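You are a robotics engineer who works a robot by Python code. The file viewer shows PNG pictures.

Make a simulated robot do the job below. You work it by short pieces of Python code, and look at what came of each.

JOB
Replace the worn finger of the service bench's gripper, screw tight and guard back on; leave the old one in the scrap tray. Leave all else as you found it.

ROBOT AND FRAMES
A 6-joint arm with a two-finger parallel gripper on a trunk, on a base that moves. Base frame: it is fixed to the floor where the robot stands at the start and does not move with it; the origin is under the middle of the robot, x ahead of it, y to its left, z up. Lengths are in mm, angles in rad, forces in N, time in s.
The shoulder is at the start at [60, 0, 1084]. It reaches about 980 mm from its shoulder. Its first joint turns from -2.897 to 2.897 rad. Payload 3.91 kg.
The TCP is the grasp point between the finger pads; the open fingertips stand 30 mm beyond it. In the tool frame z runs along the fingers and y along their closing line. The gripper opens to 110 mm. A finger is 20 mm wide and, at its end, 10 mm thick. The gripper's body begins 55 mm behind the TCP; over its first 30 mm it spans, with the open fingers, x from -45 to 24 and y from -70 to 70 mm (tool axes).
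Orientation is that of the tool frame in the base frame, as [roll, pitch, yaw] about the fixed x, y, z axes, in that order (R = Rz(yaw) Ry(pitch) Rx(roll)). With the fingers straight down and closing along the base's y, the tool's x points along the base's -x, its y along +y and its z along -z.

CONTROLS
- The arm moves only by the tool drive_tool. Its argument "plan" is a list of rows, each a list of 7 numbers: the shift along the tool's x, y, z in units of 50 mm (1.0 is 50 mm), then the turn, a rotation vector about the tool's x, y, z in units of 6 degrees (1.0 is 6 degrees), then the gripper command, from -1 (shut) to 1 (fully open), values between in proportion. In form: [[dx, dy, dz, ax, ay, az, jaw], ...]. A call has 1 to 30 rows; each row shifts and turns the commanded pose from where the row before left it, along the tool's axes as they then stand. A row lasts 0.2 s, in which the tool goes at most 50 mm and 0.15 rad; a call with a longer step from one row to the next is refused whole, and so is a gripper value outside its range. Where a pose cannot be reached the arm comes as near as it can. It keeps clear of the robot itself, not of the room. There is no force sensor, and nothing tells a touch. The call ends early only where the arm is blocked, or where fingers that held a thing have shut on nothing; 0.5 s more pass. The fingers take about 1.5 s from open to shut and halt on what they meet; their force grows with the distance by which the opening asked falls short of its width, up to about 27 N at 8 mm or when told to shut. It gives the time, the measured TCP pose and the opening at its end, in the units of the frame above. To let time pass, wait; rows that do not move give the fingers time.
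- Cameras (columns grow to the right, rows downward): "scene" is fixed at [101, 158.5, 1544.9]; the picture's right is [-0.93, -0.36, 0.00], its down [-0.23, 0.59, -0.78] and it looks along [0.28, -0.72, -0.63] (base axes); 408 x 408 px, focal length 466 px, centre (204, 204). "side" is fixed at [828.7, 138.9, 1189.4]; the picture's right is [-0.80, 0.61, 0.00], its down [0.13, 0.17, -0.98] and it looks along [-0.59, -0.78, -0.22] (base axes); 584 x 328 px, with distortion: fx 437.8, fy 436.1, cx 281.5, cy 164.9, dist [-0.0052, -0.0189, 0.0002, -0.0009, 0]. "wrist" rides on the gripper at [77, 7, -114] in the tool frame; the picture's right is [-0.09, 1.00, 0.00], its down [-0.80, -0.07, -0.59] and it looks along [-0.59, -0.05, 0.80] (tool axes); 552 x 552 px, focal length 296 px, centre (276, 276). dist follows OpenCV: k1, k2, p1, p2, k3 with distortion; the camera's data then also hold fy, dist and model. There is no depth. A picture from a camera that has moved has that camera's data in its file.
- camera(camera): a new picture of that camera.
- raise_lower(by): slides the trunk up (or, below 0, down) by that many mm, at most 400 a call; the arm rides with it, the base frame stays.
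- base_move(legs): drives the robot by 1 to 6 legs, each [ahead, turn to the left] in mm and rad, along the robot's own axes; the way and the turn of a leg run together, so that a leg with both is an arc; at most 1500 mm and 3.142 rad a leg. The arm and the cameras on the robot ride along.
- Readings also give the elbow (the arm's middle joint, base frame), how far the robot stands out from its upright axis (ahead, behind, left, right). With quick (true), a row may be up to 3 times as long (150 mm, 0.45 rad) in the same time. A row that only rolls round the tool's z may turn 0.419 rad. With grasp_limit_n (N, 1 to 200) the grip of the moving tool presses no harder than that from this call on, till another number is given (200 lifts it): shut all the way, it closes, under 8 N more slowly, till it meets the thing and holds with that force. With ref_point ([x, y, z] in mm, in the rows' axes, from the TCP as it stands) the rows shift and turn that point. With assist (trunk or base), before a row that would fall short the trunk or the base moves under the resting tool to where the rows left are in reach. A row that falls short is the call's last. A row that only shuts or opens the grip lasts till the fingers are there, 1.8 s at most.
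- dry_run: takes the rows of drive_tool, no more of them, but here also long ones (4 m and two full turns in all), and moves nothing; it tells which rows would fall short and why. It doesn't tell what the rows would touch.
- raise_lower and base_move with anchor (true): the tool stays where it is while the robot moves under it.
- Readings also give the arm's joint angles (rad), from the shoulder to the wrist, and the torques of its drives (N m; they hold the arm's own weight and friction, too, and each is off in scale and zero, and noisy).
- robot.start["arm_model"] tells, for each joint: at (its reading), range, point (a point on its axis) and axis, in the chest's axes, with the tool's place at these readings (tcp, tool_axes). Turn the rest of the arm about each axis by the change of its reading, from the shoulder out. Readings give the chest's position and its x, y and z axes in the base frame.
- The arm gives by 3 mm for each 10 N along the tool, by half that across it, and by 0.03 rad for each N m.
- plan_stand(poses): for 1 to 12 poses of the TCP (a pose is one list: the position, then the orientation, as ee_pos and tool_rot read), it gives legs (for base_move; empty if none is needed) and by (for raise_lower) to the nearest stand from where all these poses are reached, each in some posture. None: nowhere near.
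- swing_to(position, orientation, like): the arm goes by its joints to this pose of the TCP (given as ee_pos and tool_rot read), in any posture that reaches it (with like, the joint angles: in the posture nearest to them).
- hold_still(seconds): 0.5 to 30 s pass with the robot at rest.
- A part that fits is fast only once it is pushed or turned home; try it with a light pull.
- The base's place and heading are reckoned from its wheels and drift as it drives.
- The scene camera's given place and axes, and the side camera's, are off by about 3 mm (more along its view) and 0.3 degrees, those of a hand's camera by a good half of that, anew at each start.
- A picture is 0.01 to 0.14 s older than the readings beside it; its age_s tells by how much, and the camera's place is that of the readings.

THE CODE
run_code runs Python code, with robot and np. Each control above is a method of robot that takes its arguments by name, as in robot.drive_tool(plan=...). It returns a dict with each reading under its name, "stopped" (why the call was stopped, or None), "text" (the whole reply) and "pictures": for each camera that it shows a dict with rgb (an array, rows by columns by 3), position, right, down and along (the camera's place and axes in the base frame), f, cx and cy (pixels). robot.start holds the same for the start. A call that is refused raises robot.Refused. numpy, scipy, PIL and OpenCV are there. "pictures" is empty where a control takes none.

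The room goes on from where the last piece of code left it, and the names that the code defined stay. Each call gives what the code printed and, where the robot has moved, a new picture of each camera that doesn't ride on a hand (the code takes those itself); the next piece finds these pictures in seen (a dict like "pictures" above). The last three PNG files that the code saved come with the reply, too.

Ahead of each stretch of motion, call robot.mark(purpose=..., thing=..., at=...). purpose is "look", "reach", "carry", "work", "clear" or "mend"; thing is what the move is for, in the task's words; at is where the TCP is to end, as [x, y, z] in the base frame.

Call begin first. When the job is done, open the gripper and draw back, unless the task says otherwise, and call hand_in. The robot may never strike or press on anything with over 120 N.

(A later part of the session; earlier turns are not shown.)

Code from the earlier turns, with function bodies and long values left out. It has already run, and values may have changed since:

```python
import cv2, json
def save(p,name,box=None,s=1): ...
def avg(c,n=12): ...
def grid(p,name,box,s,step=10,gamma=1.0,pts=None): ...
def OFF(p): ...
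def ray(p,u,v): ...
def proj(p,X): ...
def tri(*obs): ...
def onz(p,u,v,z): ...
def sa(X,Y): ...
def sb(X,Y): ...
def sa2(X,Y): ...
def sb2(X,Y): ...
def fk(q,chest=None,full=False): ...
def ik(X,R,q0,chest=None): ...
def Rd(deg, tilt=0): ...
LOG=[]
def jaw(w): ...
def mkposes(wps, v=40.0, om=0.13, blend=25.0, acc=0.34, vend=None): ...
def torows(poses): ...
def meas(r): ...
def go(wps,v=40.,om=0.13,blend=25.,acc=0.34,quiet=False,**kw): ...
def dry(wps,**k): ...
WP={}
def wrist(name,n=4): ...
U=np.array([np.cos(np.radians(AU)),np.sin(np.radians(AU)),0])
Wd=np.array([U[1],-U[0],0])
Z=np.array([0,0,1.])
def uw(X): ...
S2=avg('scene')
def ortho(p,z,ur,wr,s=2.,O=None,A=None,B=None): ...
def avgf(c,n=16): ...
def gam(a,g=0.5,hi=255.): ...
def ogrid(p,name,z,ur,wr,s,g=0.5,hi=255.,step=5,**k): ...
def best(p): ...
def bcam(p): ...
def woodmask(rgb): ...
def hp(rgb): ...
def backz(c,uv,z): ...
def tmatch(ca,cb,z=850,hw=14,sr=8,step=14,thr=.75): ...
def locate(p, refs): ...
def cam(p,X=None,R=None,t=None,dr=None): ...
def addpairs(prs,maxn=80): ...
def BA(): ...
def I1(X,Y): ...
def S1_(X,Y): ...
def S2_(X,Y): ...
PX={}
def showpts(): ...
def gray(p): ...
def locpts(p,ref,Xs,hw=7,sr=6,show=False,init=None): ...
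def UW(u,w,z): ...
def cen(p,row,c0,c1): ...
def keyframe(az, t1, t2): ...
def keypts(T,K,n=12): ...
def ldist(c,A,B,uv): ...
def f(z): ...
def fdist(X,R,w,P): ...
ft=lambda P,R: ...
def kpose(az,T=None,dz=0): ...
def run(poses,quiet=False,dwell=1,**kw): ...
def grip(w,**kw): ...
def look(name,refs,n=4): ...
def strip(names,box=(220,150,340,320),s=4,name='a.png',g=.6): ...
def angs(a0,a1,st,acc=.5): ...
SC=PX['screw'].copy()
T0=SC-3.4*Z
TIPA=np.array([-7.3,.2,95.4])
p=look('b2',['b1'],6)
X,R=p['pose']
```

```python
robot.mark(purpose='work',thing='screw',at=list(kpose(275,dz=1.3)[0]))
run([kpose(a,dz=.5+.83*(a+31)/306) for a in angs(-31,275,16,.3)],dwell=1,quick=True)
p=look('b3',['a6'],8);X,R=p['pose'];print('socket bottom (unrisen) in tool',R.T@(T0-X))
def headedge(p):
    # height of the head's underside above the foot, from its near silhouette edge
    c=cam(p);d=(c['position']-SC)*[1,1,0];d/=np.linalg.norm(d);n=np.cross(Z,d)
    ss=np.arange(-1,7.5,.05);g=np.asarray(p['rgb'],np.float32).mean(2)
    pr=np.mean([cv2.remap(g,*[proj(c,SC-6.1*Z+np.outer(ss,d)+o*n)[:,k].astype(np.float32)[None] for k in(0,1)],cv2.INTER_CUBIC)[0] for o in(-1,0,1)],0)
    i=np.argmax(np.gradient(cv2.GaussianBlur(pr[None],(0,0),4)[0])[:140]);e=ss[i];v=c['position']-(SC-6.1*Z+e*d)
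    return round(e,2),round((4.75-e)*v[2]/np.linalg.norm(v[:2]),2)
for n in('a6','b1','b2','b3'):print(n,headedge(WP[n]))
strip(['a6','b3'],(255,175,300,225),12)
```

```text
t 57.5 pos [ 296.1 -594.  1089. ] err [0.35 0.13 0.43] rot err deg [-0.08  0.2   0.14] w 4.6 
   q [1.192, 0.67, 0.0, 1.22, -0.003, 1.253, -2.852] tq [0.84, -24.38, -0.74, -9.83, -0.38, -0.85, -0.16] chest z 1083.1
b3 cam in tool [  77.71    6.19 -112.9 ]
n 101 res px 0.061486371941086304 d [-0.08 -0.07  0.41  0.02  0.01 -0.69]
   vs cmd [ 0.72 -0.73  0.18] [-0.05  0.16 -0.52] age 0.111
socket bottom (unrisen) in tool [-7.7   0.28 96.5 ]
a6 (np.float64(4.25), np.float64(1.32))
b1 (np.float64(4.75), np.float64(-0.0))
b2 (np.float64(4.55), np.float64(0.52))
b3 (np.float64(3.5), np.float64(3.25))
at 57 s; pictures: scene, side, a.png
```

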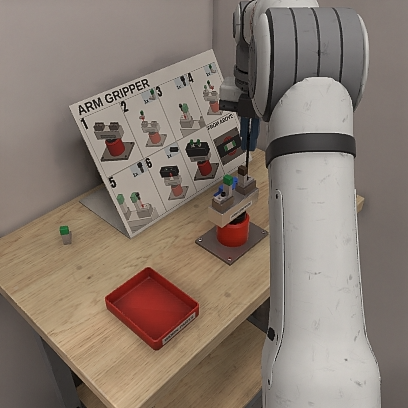

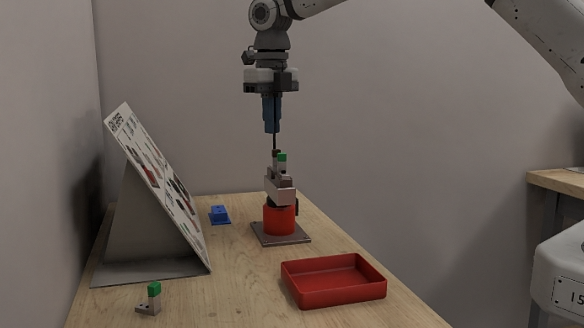

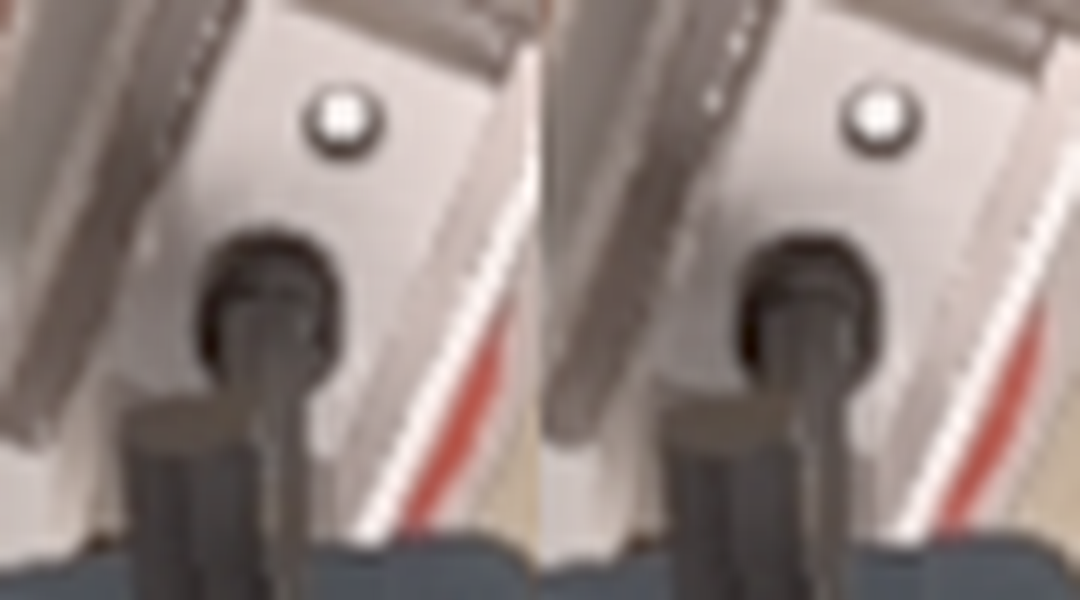

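```python
from scipy.ndimage import map_coordinates
def headh(p,h0=0.):
    c=cam(p);d=(c['position']-SC)*[1,1,0];d/=np.linalg.norm(d);n=np.cross(Z,d);g=np.asarray(p['rgb'],np.float32).mean(2);h=h0
    for it in range(3):
        rs=[];A=np.radians(np.arange(-80,81,8))
        for a in A:
            ss=np.arange(3.3,6.4,.05);q=proj(c,SC+(h-6.1)*Z+np.outer(ss,d*np.cos(a)+n*np.sin(a)));pr=map_coordinates(g,[q[:,1],q[:,0]],order=1)
            lo,hi=pr[:8].mean(),pr[-8:].mean();rs.append(ss[-1]-np.clip((pr-lo)/(hi-lo+1e-6),0,1).sum()*.05 if hi-lo>25 else np.nan)
        rs=np.array(rs);ok=~np.isnan(rs);co=np.linalg.lstsq(np.c_[np.cos(A),np.sin(A)][ok],rs[ok]-4.85,rcond=None)[0]
        v=c['position']-SC;h-=co[0]*v[2]/np.linalg.norm(v[:2])
    return round(float(h),2),round(float(co[1]),2)
for n in('a6','b1','b2','b3'):print(n,headh(WP[n]))
def kp2(a,dz):
    X,R,w=kpose(a,dz=dz);return X+np.array([0,-.5,0])*(a+31)/306,R,w
H=1.3;NS=2
def reset_key(H):
    run([kp2(271,H+1),kp2(269,H+4),kp2(268,H+6.5)]+[kp2(a,H+6.5-1.2*(268-a)/299) for a in angs(268,-31,22,.3)]+[kp2(-31,H+d) for d in(4.8,4,2.8,1.4,0)],dwell=1,quick=True)
def stroke(H): run([kp2(a,H+.83*(a+31)/306) for a in angs(-31,275,16,.3)],dwell=2,quick=True)
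def cycle():
    global H,NS
    NS+=1
    robot.mark(purpose='work',thing='screw',at=list(kp2(275,H+.83)[0]))
    reset_key(H);p=look(f'u{NS}a',['b1'],6);X,R=p['pose'];t=R.T@(T0-X);print('H',H,'T0 in tool',t,'head',headh(p,H))
    if t[2]-95.0-H>1.5: raise RuntimeError('not in')
    stroke(H);H+=.83;p=look(f'u{NS}b',['a6'],6);X,R=p['pose'];print('H',H,'T0 in tool',R.T@(T0-X),'head',headh(p,H))
cycle();cycle()
strip(['a6','b3','u3b','u4b'],(255,175,300,225),8);strip(['b2','u3a','u4a'],(255,175,300,225),8,'b.png')
```

```text
a6 (2.03, 0.02)
b1 (0.48, 0.13)
b2 (0.77, 0.18)
b3 (3.49, -0.19)
t 62.5 pos [ 301.5 -591.1 1087.6] err [ 0.23 -0.63 -0.94] rot err deg [-0.04 -0.11 -0.11] w 4.6 
   q [1.183, 0.663, 0.0, 1.232, 0.002, 1.246, 2.501] tq [-0.16, -23.66, -0.94, -9.72, -0.15, -0.02, -0.21] chest z 1083.1
u3a cam in tool [  76.      6.67 -114.85]
n 249 res px 0.046270713931491514 d [ 0.87  0.14  0.44 -0.1  -0.01 -0.05]
   vs cmd [ 1.05 -0.31 -0.01] [-0.11 -0.15 -0.13] age 0.128
H 1.3 T0 in tool [-8.13  0.6  96.26] head (2.24, 0.24)
t 67.4 pos [ 295.7 -596.1 1090.2] err [-0.05 -1.47  0.83] rot err deg [0.17 0.04 0.14] w 4.6 
   q [1.196, 0.67, 0.0, 1.216, 0.002, 1.26, -2.857] tq [0.09, -21.49, -0.59, -9.44, -0.57, -0.44, -0.3] chest z 1083.1
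u3b cam in tool [  76.74    7.09 -113.43]
n 101 res px 0.0643936019336735 d [ 0.58  0.46  0.12 -0.02 -0.03 -0.26]
   vs cmd [ 0.26 -0.89  0.57] [ 0.19 -0.07 -0.05] age 0.127
H 2.13 T0 in tool [-7.95  0.13 97.72] head (3.92, 0.07)
t 72.5 pos [ 301.2 -592.3 1088.7] err [-0.07 -1.83 -0.67] rot err deg [-0.17 -0.1  -0.11] w 4.6 
   q [1.183, 0.661, 0.0, 1.232, 0.0, 1.244, 2.501] tq [0.79, -22.89, -0.88, -8.5, -0.48, 0.06, -0.23] chest z 1083.2
u4a cam in tool [  77.42    6.35 -115.16]
n 249 res px 0.043484588419119063 d [ 0.61  1.41 -0.26 -0.02  0.06 -0.09]
   vs cmd [ 0.99 -0.19 -0.3 ] [-0.2  -0.09 -0.17] age 0.127
H 2.13 T0 in tool [-8.   0.5 96.8] head (2.7, 0.18)
t 77.4 pos [ 295.5 -595.1 1091.5] err [-0.25 -0.47  1.3 ] rot err deg [-0.17  0.02 -0.43] w 4.6 
   q [1.192, 0.665, 0.0, 1.225, -0.002, 1.25, -2.843] tq [-0.09, -21.46, -0.77, -8.71, -0.06, -0.07, -0.22] chest z 1083.1
u4b cam in tool [  78.51    6.02 -112.96]
n 105 res px 0.03564286992936161 d [ 0.07  0.39 -0.03 -0.01 -0.02 -0.02]
   vs cmd [ 0.47 -0.52  0.24] [-0.22 -0.01 -0.4 ] age 0.127
H 2.96 T0 in tool [-8.29  0.26 98.17] head (4.03, -0.01)
at 77 s; pictures: scene, side, a.png, b.png
```

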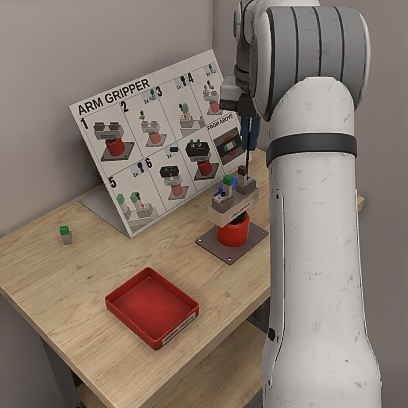

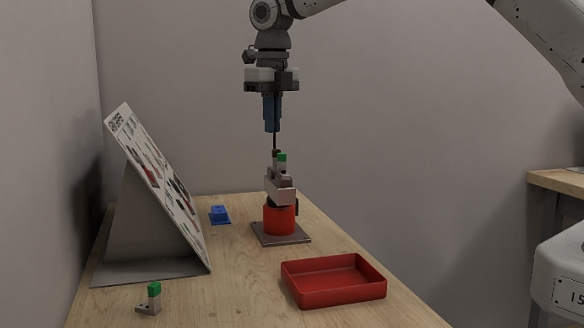

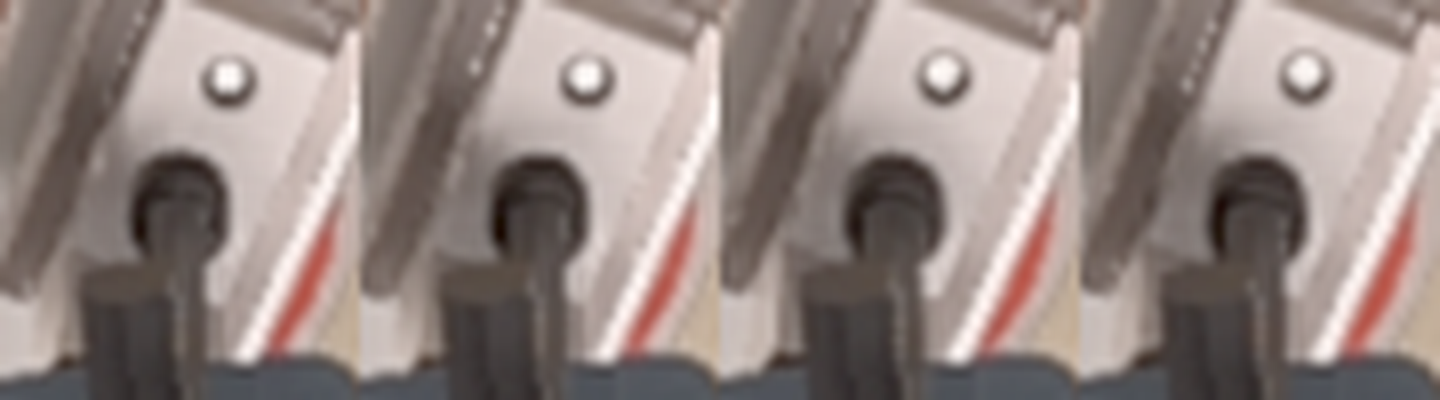

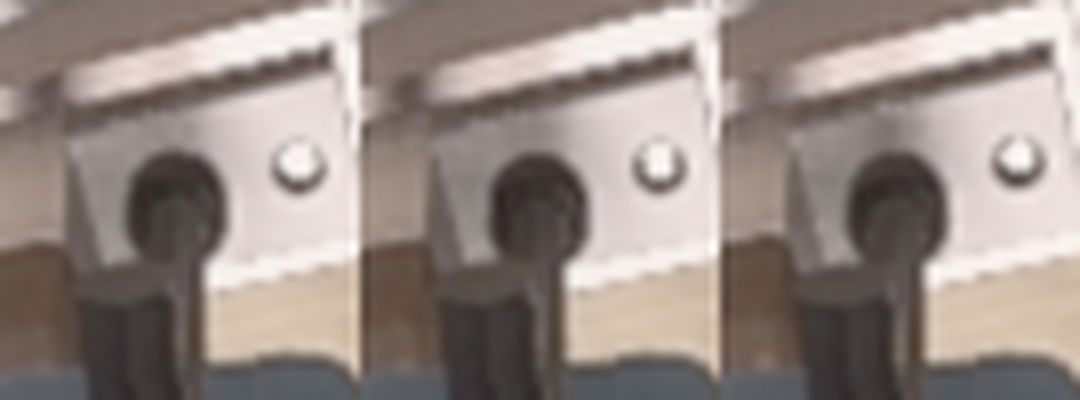

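```python
H+=.2
cycle()
strip(['b3','u3b','u4b','u5b'],(255,175,300,225),8);strip(['b2','u3a','u4a','u5a'],(255,175,300,225),8,'b.png')
```

```text
t 82.5 pos [ 301.1 -590.9 1092.9] err [-0.17 -0.43  2.5 ] rot err deg [-0.59 -0.25 -0.29] w 4.6 
   q [1.183, 0.654, 0.0, 1.236, 0.002, 1.243, 2.505] tq [-0.22, -18.82, -0.78, -4.81, -0.17, 0.39, -0.23] chest z 1083.2
u5a cam in tool [  77.6     6.99 -113.76]
n 243 res px 0.02383199987470164 d [ 0.56  0.63 -0.06  0.05  0.01 -0.02]
   vs cmd [0.83 0.19 2.24] [-0.44 -0.29 -0.29] age 0.127
H 3.16 T0 in tool [ -8.2    0.57 100.34] head (3.59, 0.13)
Traceback (most recent call last):
  File "code47", line 3, in <module>
    cycle()
    ~~~~~^^
  File "code46", line 25, in cycle
    if t[2]-95.0-H>1.5: raise RuntimeError('not in')
                        ^^^^^^^^^^^^^^^^^^^^^^^^^^^^
RuntimeError: not in
at 83 s; pictures: scene, side
```

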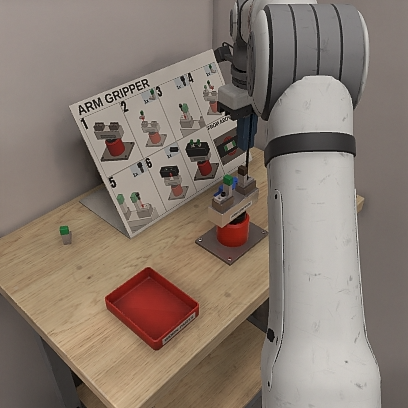

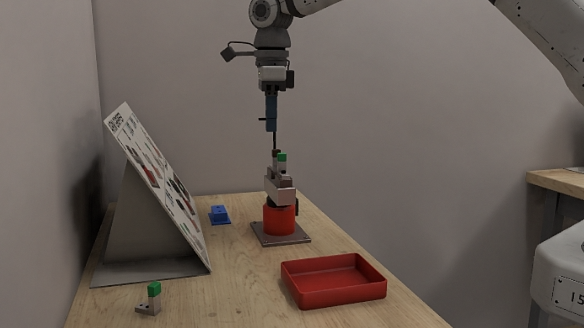

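```python
WP['u5a']['rgb']=avgf('wrist',20)
strip(['b1','u4a','u5a'],(260,180,300,220),12,'b.png',g=.5)
```

```text
at 83 s; pictures: b.png
```

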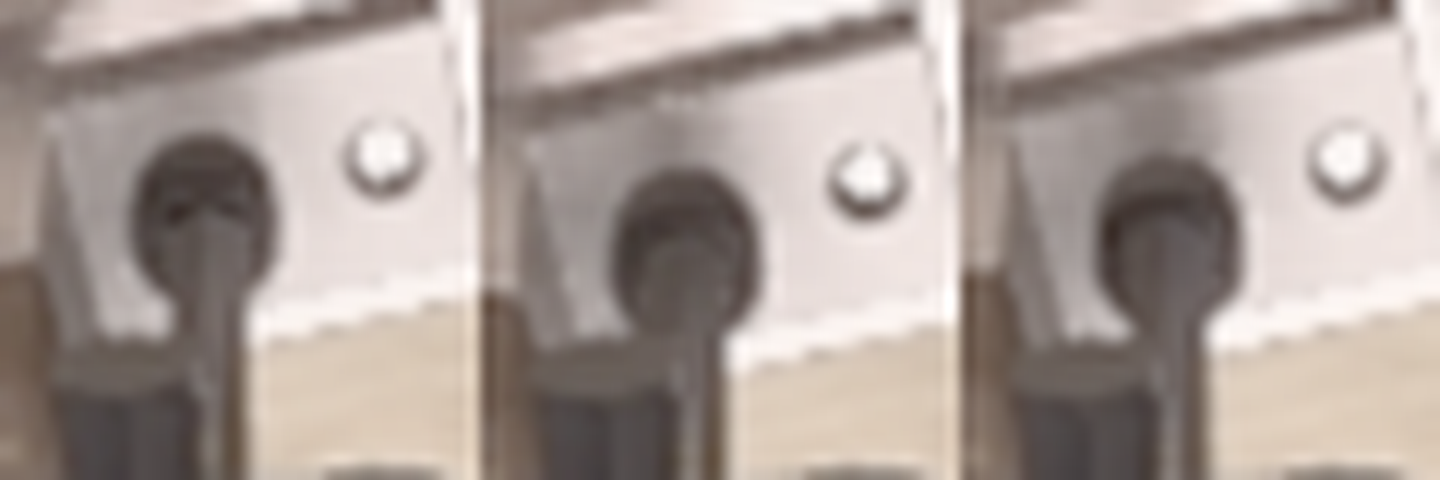

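```python
robot.mark(purpose='work',thing='screw',at=list(kp2(35,H)[0]))
A=angs(-31,35,6,.5)
run([kp2(a,H+1.0) for a in A[:-1]]+[kp2(35,H+.2)],dwell=2)
p=look('u5c',['b1','a3','g1'],6);X,R=p['pose'];print('H',H,'T0 in tool',R.T@(T0-X))
strip(['u5a','u5c'],(250,170,310,230),9,'b.png',g=.5)
```

```text
t 85.4 pos [ 300.5 -583.7 1093.4] err [-0.28 -1.07  2.8 ] rot err deg [-0.29  0.15 -0.45] w 4.6 
   q [1.176, 0.639, 0.0, 1.264, -0.005, 1.237, 1.365] tq [0.15, -17.56, -1.36, -5.19, -0.47, -0.11, -0.16] chest z 1083.6
u5c cam in tool [  77.91    7.1  -114.47]
n 185 res px 0.05438561822415977 d [ 0.74  0.41 -0.12  0.27 -0.04 -0.06]
   vs cmd [ 1.19 -0.31  2.33] [ 0.05  0.17 -0.52] age 0.126
H 3.16 T0 in tool [ -7.74   0.04 100.71]
at 85 s; pictures: scene, side, b.png
```

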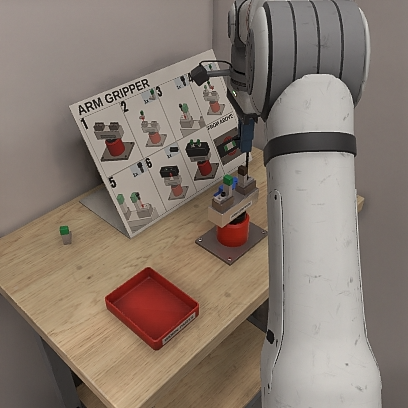

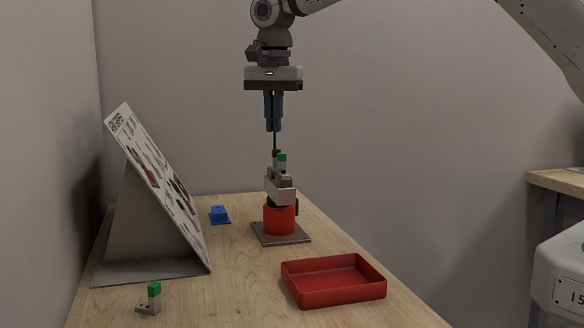

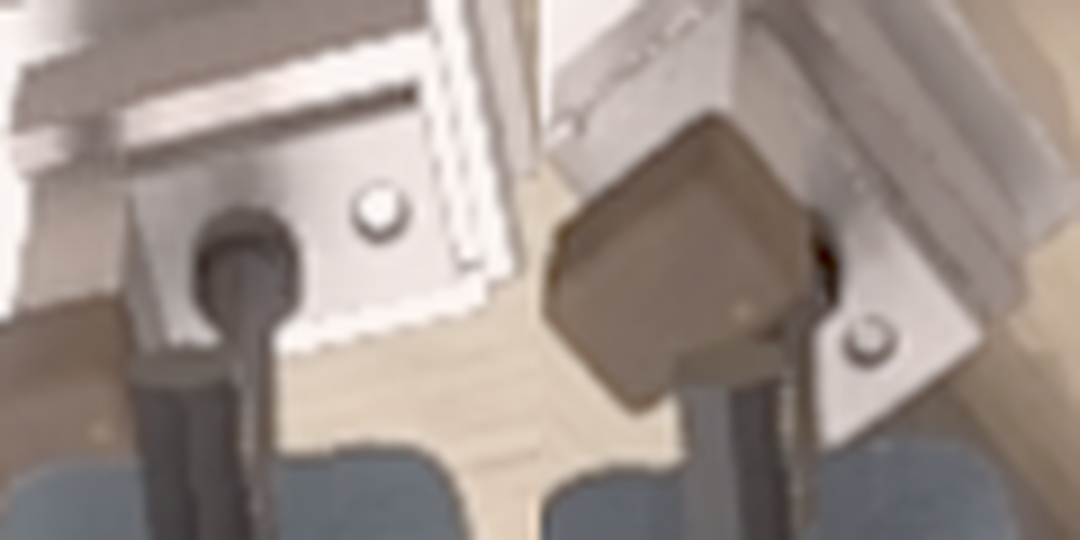

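```python
robot.mark(purpose='work',thing='screw',at=list(kp2(275,H+1.5)[0]))
run([kp2(a,H+.9+.67*(a-35)/240) for a in angs(35,275,16,.3)],dwell=2,quick=True)
p=look('u5b',['a6'],10);X,R=p['pose'];print('H',H,'T0 in tool',R.T@(T0-X),'head',headh(p,4))
strip(['a6','u3b','u4b','u5b'],(255,175,300,225),8,g=.5)
```

```text
t 89.5 pos [ 294.6 -594.6 1094.1] err [-1.15  0.03  2.13] rot err deg [-0.38 -0.24 -0.6 ] w 4.6 
   q [1.196, 0.66, 0.0, 1.223, 0.002, 1.251, -2.843] tq [-0.1, -17.38, -0.85, -5.27, -0.2, 0.34, -0.26] chest z 1083.7
u5b cam in tool [  76.97    6.76 -113.29]
n 102 res px 0.03904557942261988 d [ 0.95  0.43  0.05 -0.01  0.03 -0.01]
   vs cmd [-0.03  0.05  1.71] [-0.4  -0.24 -0.58] age 0.126
H 3.16 T0 in tool [ -8.05   0.21 101.38] head (5.94, 0.07)
at 90 s; pictures: scene, side, a.png
```

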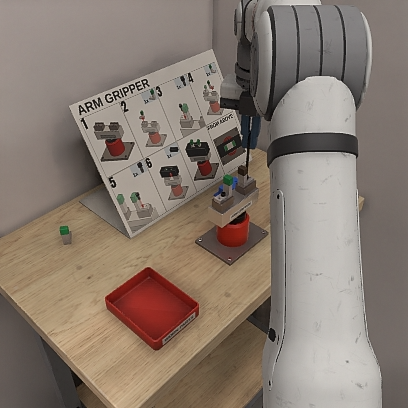

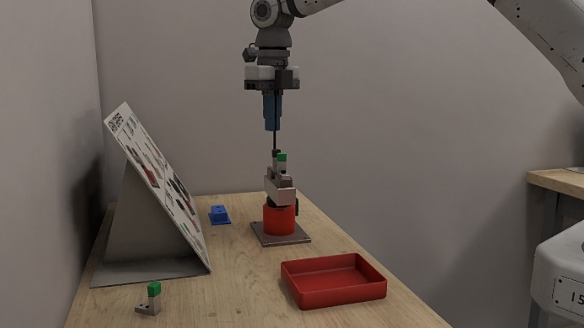

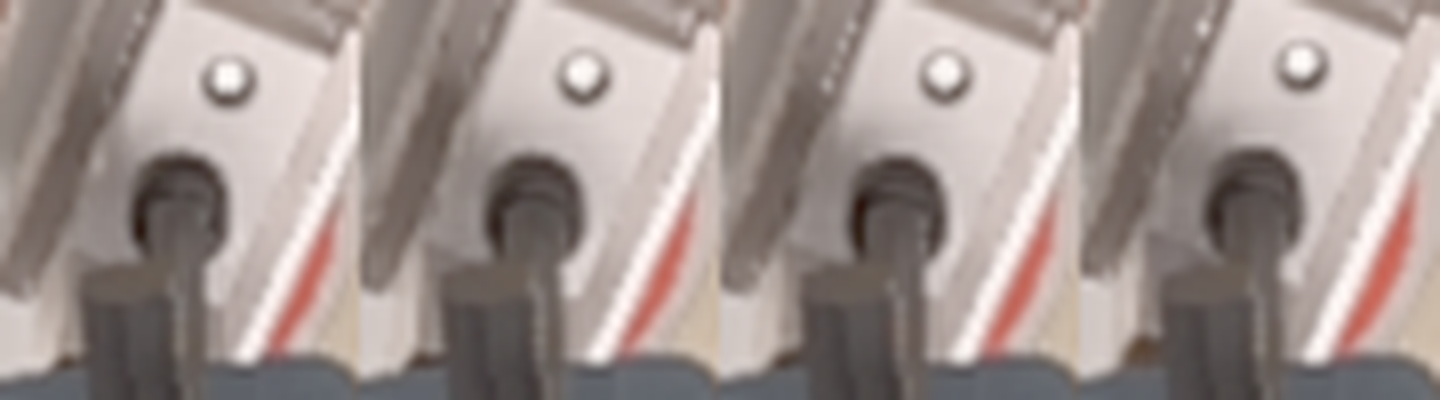

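```python
H=3.9
def cycle2():
    global H,NS
    NS+=1
    robot.mark(purpose='work',thing='screw',at=list(kp2(275,H+.83)[0]))
    run([kp2(275,H+3.5),kp2(275,H+6.5)]+[kp2(a,H+6.8-1.8*(275-a)/306) for a in angs(275,-31,22,.3)]+[kp2(-31,H+3.8),kp2(-31,H+2.8)],dwell=0,quick=True)
    A=np.r_[np.arange(-27,50,8.),angs(45,275,16,.5)]
    run([kp2(a,H+np.interp(a,[-31,45,100],[2.7,1.4,.1])+.83*(a+31)/306) for a in A],dwell=2,quick=True)
    p=look(f'u{NS}b',['a6'],6);X,R=p['pose'];H+=.8;print('H',H,'T0 in tool',R.T@(T0-X),'head',headh(p,H))
cycle2()
strip(['a6','u4b','u5b','u6b'],(255,175,300,225),8,g=.5)
```

```text
t 93.9 pos [ 300.2 -590.2 1093.9] err [-1.07  0.27 -0.04] rot err deg [ 0.22  0.07 -0.51] w 4.6 
   q [1.183, 0.66, 0.0, 1.222, 0.0, 1.264, 2.512] tq [-0.04, -19.5, -0.88, -6.34, -0.28, -0.35, -0.25] chest z 1083.7
t 99.6 pos [ 294.7 -595.  1095. ] err [-1.05 -0.37  2.93] rot err deg [-0.37 -0.35 -0.94] w 4.6 
   q [1.196, 0.656, 0.0, 1.227, 0.005, 1.248, -2.84] tq [0.59, -16.36, -0.45, -4.35, -0.23, 0.4, -0.25] chest z 1083.6
u6b cam in tool [  75.76    6.69 -112.81]
n 101 res px 0.037743063906305 d [ 0.87  0.81  0.24  0.    0.02 -0.02]
   vs cmd [0.11 0.77 2.58] [-0.44 -0.44 -0.91] age 0.126
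H 4.7 T0 in tool [ -7.46   0.79 102.34] head (6.01, 0.08)
at 100 s; pictures: scene, side, a.png
```

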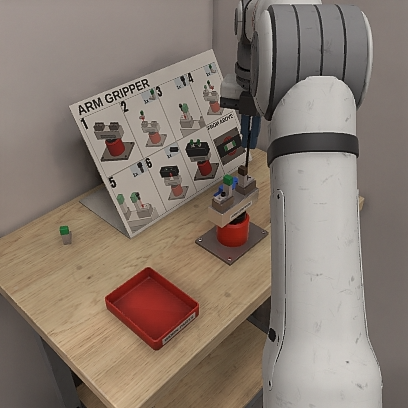

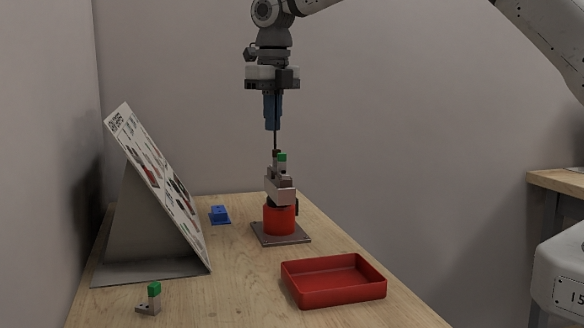

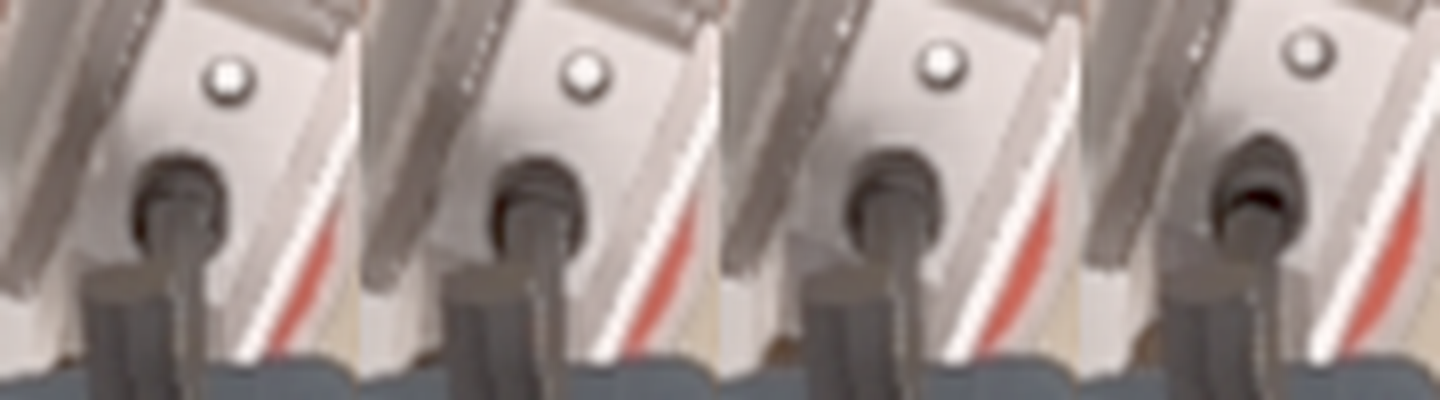

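```python
WP['u6b']['rgb']=avgf('wrist',20)
robot.mark(purpose='mend',thing='hex key',at=list(kp2(275,22)[0]))
go([kp2(275,22)],v=8,dwell=2)
p=look('u6c',['a6'],6);p['rgb']=avgf('wrist',24);X,R=p['pose'];print('T0 in tool',R.T@(T0-X),headh(p,4))
strip(['u5b','u6b','u6c'],(255,170,300,225),11,g=.5)
S11=avg('scene',10);a=np.hstack([gam(s['rgb'][155:195,230:262],.7) for s in(S2,S11)]);save(a,'b.png',None,18)
```

```text
t 101.1 pos [ 296.1 -593.6 1105.9] err [ 0.35  1.03 -3.34] rot err deg [ 0.12 -0.02 -0.31] w 4.6 
   q [1.194, 0.654, 0.0, 1.199, 0.0, 1.29, -2.847] tq [-0.1, -26.42, -0.89, -10.04, -0.17, -0.3, -0.27] chest z 1084.7
u6c cam in tool [  76.04    8.39 -113.66]
n 105 res px 0.0416977234833098 d [ 0.15 -0.42 -0.06 -0.   -0.01  0.01]
   vs cmd [-0.31  0.65 -3.51] [ 0.05 -0.07 -0.24] age 0.126
T0 in tool [ -6.6  -0.3 113.5] (5.6, -0.34)
at 101 s; pictures: scene, side, a.png, b.png
```

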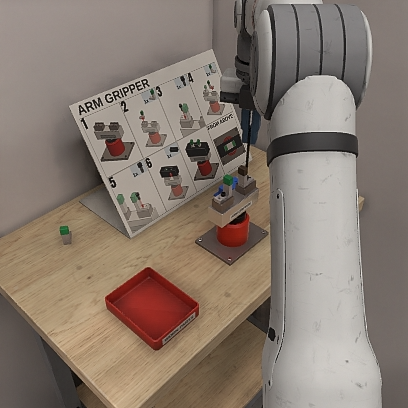

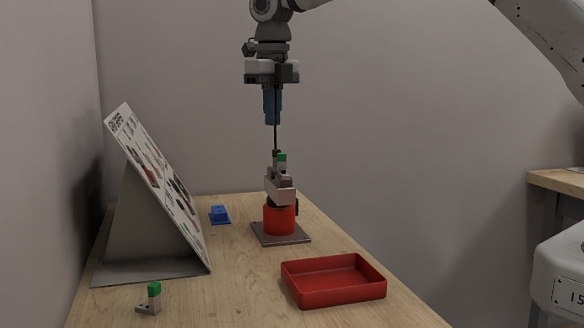

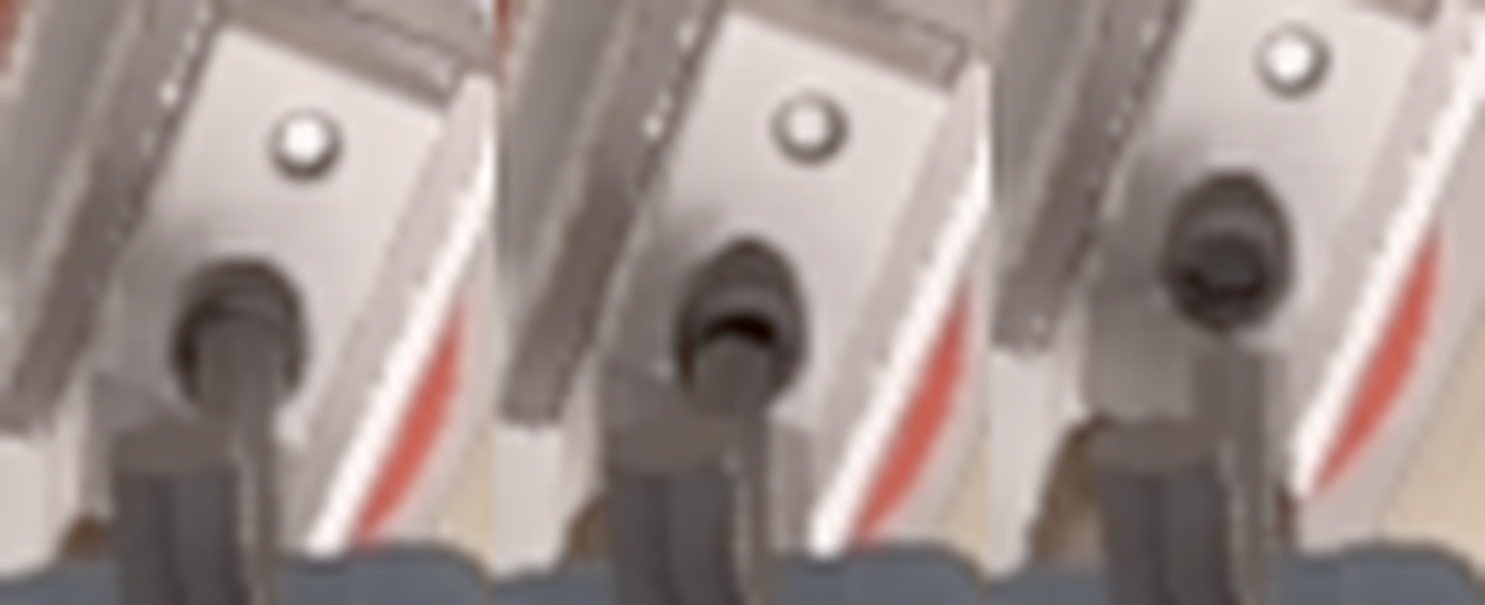

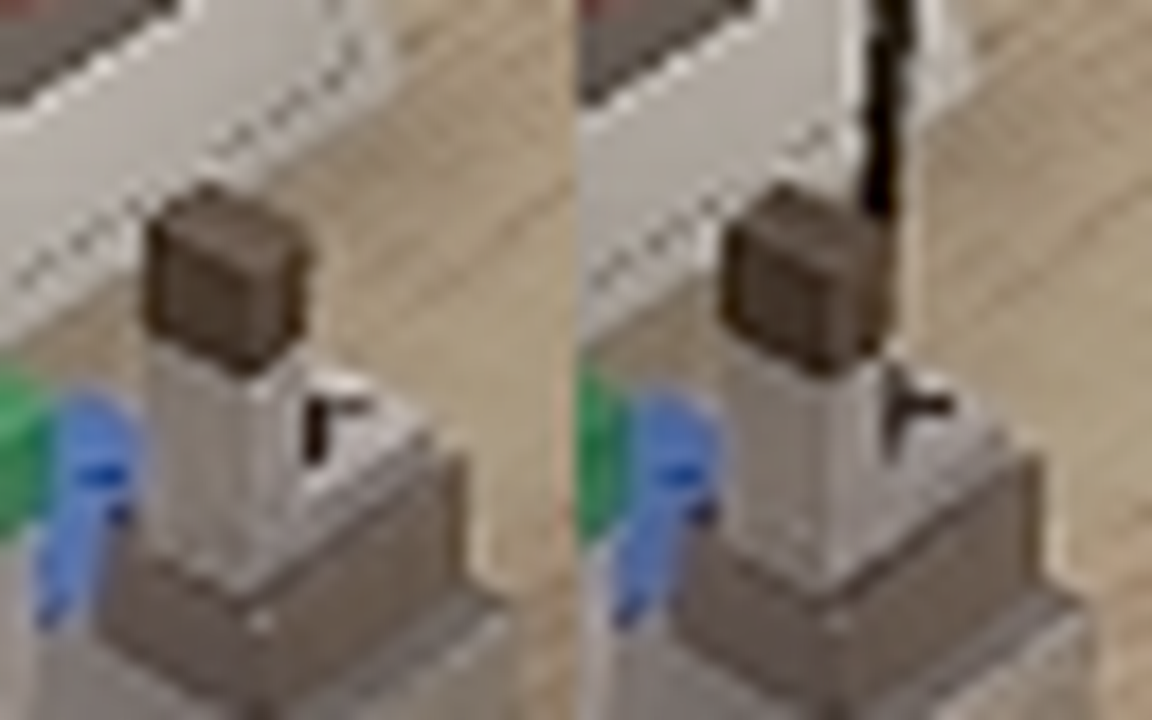

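```python
p=WP['u6c'];c=cam(p)
def circ(Cn,r,n=16):return [Cn+r*(np.cos(a)*U+np.sin(a)*Wd) for a in np.arange(n)*2*np.pi/n]
grid(p,'a.png',(260,168,295,210),24,gamma=0.55,step=5,pts=proj(c,circ(SC+4*Z,5)+[SC+4*Z,PX['dowel']]))
print(uw(onz(c,275.95,194.2,SC[2]+4)),uw(SC))
grid(WP['u6b'],'b.png',(260,175,295,217),24,gamma=0.55,step=5,pts=proj(cam(WP['u6b']),circ(SC+4*Z,5)+[SC+4*Z,PX['dowel']]))
for X,R,r in LOG[-16:]:
    x,rr=fk(r['joint angles'],[0,0,r['chest position'][2]]);print(r['time_s'],x-X,np.array(r['ee_pos'])-X,r['chest position'],r['joint torques'][1],r['joint torques'][3])
```

```text
[-36.23   0.77 999.64] [-36.64   1.06 995.64]
41.5 [ 0.43 -0.86  0.44] [ 1.34 -0.24  0.84] [-0.5, 0.2, 1083.1] -24.97 -10.27
42.9 [-0.64 -0.53  0.22] [-0.13  0.42  1.24] [-0.3, 0.2, 1083.0] -26.84 -10.8
47.1 [-0.32 -0.63 -0.08] [-0.23 -0.14 -0.25] [-0.4, 0.2, 1083.1] -25.84 -9.94
51.5 [ 0.04 -1.27  0.37] [ 0.43 -1.03  0.26] [-0.4, 0.1, 1083.1] -25.9 -10.44
52.7 [ 0.01 -1.19  0.48] [-0.27 -1.13 -0.54] [-0.5, 0.3, 1083.1] -24.26 -9.5
57.5 [ 0.78 -1.63 -0.47] [0.35 0.13 0.43] [-0.6, 0.7, 1083.1] -24.38 -9.83
62.5 [ 0.73 -0.9  -0.32] [ 0.23 -0.63 -0.94] [-0.5, 0.4, 1083.1] -23.66 -9.72
67.4 [-0.8  -1.43  0.18] [-0.05 -1.47  0.83] [-0.5, 0.7, 1083.1] -21.49 -9.44
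72.5 [ 0.52 -1.41  0.23] [-0.07 -1.83 -0.67] [-0.5, 0.5, 1083.2] -22.89 -8.5
77.4 [ 0.65 -0.28 -0.72] [-0.25 -0.47  1.3 ] [-0.7, 0.6, 1083.1] -21.46 -8.71
82.5 [ 0.51 -0.35  2.21] [-0.17 -0.43  2.5 ] [-0.7, 0.8, 1083.2] -18.82 -4.81
85.4 [ 1.2  -0.59  1.76] [-0.28 -1.07  2.8 ] [0.1, -0.5, 1083.6] -17.56 -5.19
89.5 [-0.89 -1.23  2.04] [-1.15  0.03  2.13] [-0.0, -0.6, 1083.7] -17.38 -5.27
93.9 [ 0.04 -0.24  0.43] [-1.07  0.27 -0.04] [0.2, -0.8, 1083.7] -19.5 -6.34
99.6 [-0.55 -0.5   2.95] [-1.05 -0.37  2.93] [0.1, -0.6, 1083.6] -16.36 -4.35
101.1 [-0.59  0.44 -1.64] [ 0.35  1.03 -3.34] [-0.5, 0.2, 1084.7] -26.42 -10.04
at 101 s; pictures: a.png, b.png
```

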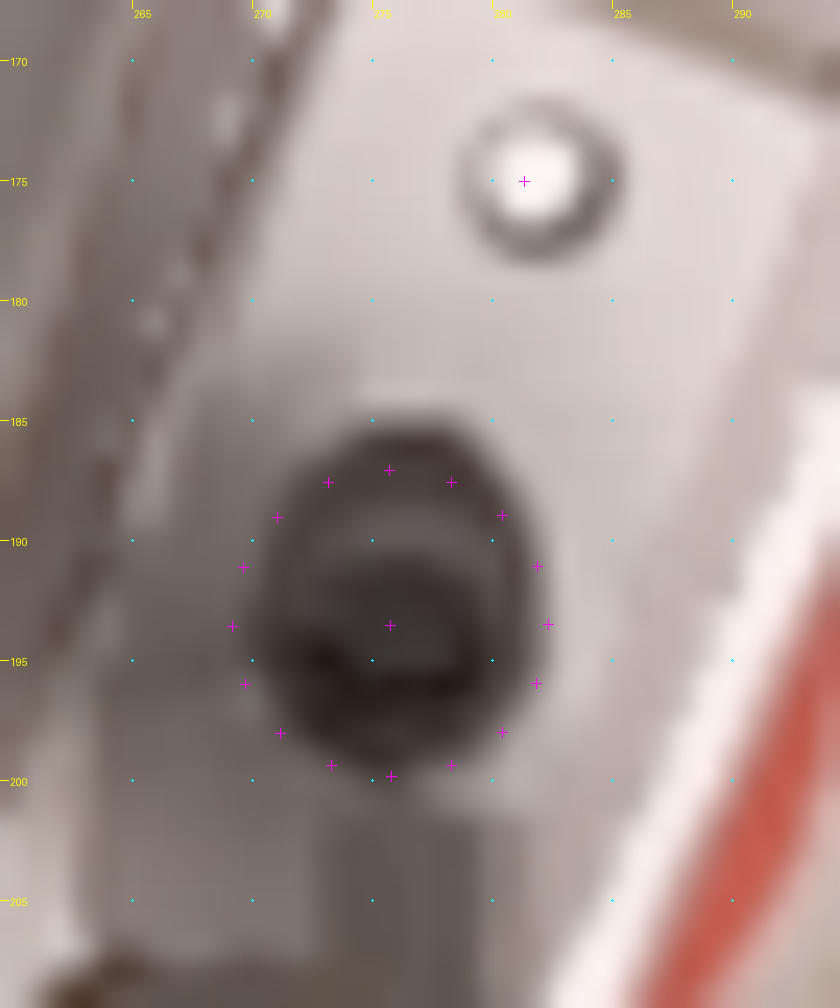

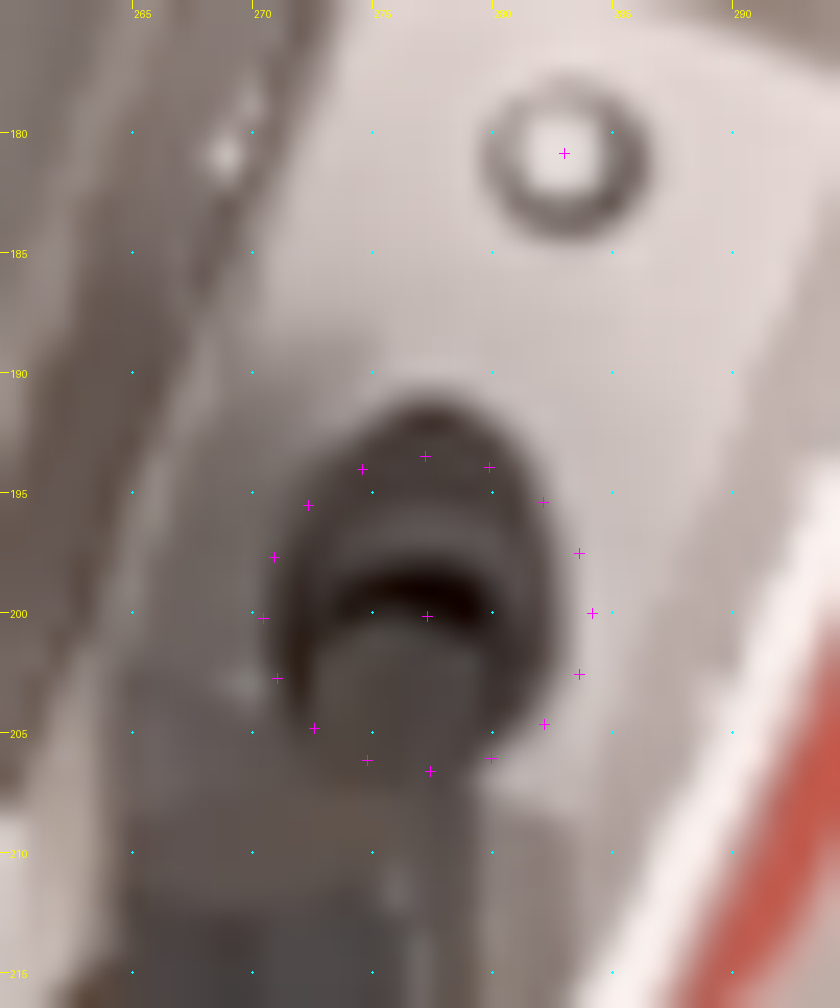

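```python
B0=np.array([512.59,-471.3,850.6]);B1=np.array([648.83,-526.88,1114.49]);bv=(B1-B0)/np.linalg.norm(B1-B0);bv-=U*(bv@U);bv/=np.linalg.norm(bv)
outs=[]
for n in ('a1','g1'):
    a=ortho(cam(WP[n]),0,(-150,-20),(30,130),7,O=B0,A=-bv,B=-U);outs.append(gam(a,.6))
save(np.hstack(outs),'a.png')
outs=[gam(ortho(cam(WP[n]),0,(-145,-105),(75,115),17,O=B0,A=-bv,B=-U),.5) for n in('a1','g1')];save(np.hstack(outs),'b.png')
```

```text
at 101 s; pictures: a.png, b.png
```

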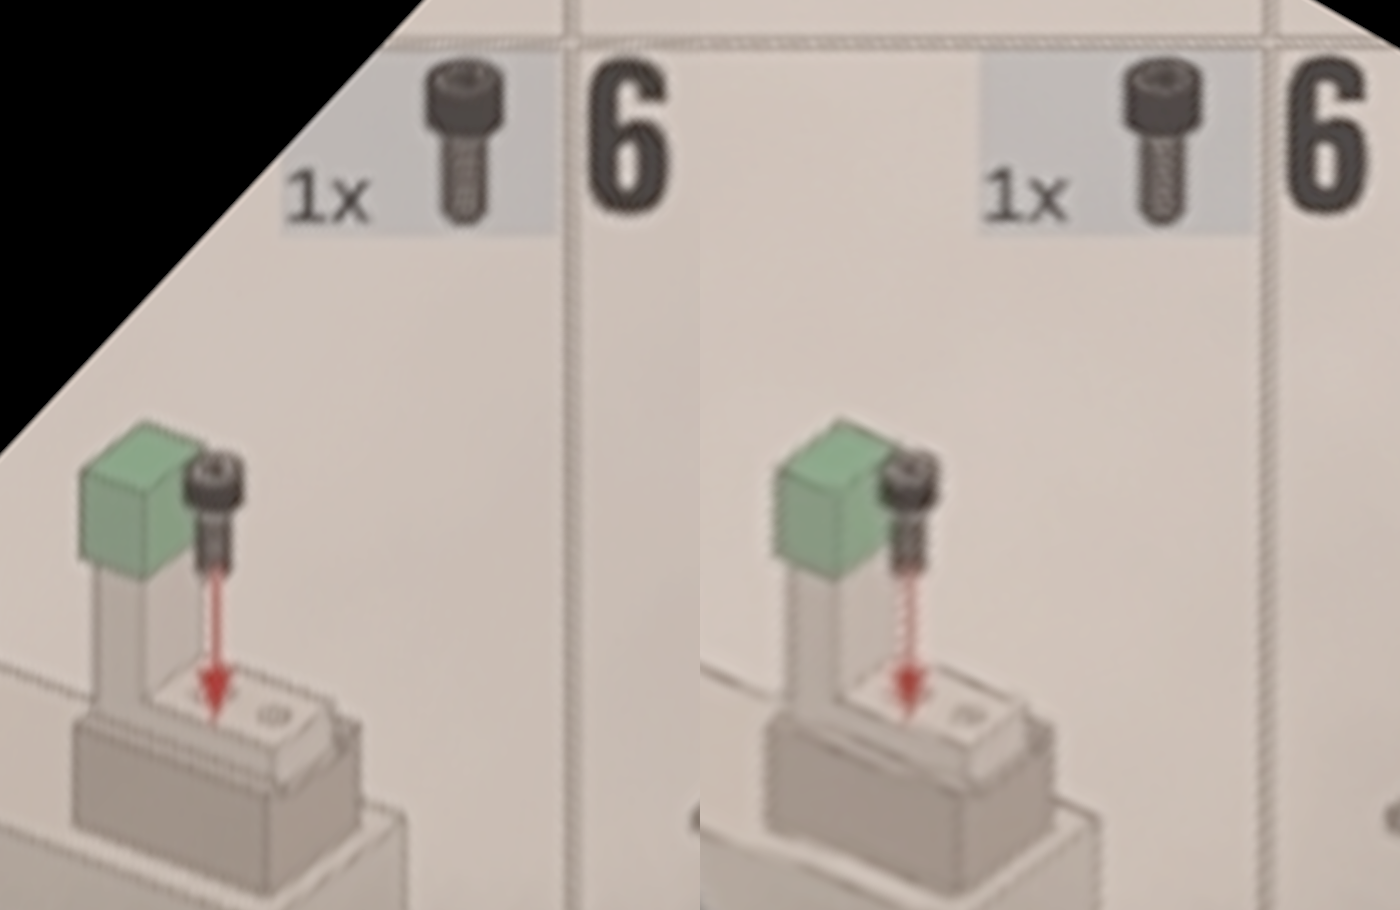

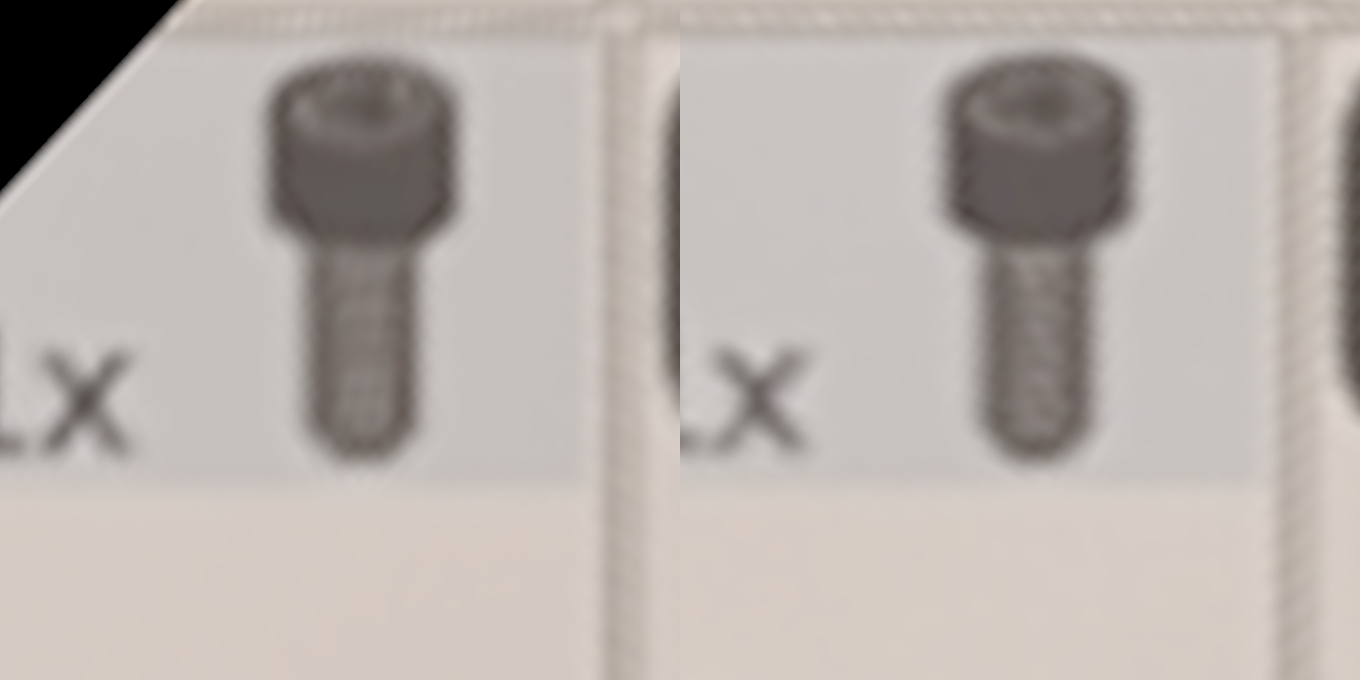

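```python
for i,(X,R,r) in enumerate(LOG):print(i,r['time_s'],X,np.array(r['ee_pos'])-X)
```

```text
0 3.6 [ 308.3 -553.  1075. ] [ 0.7 -0.2  0.5]
1 5.6 [ 309.03 -554.38 1003.  ] [ 0.37 -0.92 -0.6 ]
2 6.6 [ 309.03 -554.38 1003.  ] [-0.73  0.48  1.2 ]
3 8.0 [ 308.01 -553.96 1019.  ] [-0.61 -0.54  1.4 ]
4 11.5 [ 201.1  -681.87  895.  ] [ 0.2  -1.53  0.3 ]
5 12.3 [ 201.1  -681.87  895.  ] [ 0.4  -1.63  0.1 ]
6 14.5 [ 289.25 -599.23 1003.  ] [ 2.75 -0.87 -0.2 ]
7 15.8 [ 315.92 -534.51 1003.  ] [ 0.48 -0.39  0.1 ]
8 19.9 [ 558.81 -378.12  921.42] [ 1.19  0.22 -1.02]
9 21.1 [ 549.95 -375.46  887.42] [-0.15 -1.34 -0.22]
10 22.4 [ 549.95 -375.46  881.12] [0.95 0.26 0.58]
11 23.3 [ 549.95 -375.46  880.12] [0.85 0.16 1.78]
12 24.6 [ 549.95 -375.46  906.42] [ 0.35 -2.04 -0.52]
13 28.8 [ 266.55 -591.95 1066.23] [ 0.15 -1.15  0.17]
14 29.9 [ 266.14 -589.95 1057.23] [-0.14 -0.45  1.47]
15 31.8 [ 265.44 -590.3  1051.23] [-0.34 -0.8   2.07]
16 32.8 [ 265.44 -590.3  1051.23] [-0.24  0.7   0.17]
17 33.6 [ 265.44 -590.3  1051.23] [-0.24  0.6   0.07]
18 37.3 [ 290.67 -569.25 1127.1 ] [ 1.23 -1.05  0.7 ]
19 38.7 [ 291.3  -572.21 1086.18] [ 0.4  -1.69  0.22]
20 39.8 [ 291.89 -572.12 1086.19] [ 0.21 -0.68  0.61]
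21 41.5 [ 292.46 -580.66 1087.16] [ 1.34 -0.24  0.84]
22 42.9 [ 290.53 -581.92 1087.16] [-0.13  0.42  1.24]
23 47.1 [ 295.83 -594.46 1087.55] [-0.23 -0.14 -0.25]
24 51.5 [ 301.27 -590.47 1093.04] [ 0.43 -1.03  0.26]
25 52.7 [ 301.27 -590.47 1087.74] [-0.27 -1.13 -0.54]
26 57.5 [ 295.75 -594.13 1088.57] [0.35 0.13 0.43]
27 62.5 [ 301.27 -590.47 1088.54] [ 0.23 -0.63 -0.94]
28 67.4 [ 295.75 -594.63 1089.37] [-0.05 -1.47  0.83]
29 72.5 [ 301.27 -590.47 1089.37] [-0.07 -1.83 -0.67]
30 77.4 [ 295.75 -594.63 1090.2 ] [-0.25 -0.47  1.3 ]
31 82.5 [ 301.27 -590.47 1090.4 ] [-0.17 -0.43  2.5 ]
32 85.4 [ 300.78 -582.63 1090.6 ] [-0.28 -1.07  2.8 ]
33 89.5 [ 295.75 -594.63 1091.97] [-1.15  0.03  2.13]
34 93.9 [ 301.27 -590.47 1093.94] [-1.07  0.27 -0.04]
35 99.6 [ 295.75 -594.63 1092.07] [-1.05 -0.37  2.93]
36 101.1 [ 295.75 -594.63 1109.24] [ 0.35  1.03 -3.34]
at 101 s; pictures: none, as the robot has not moved
```

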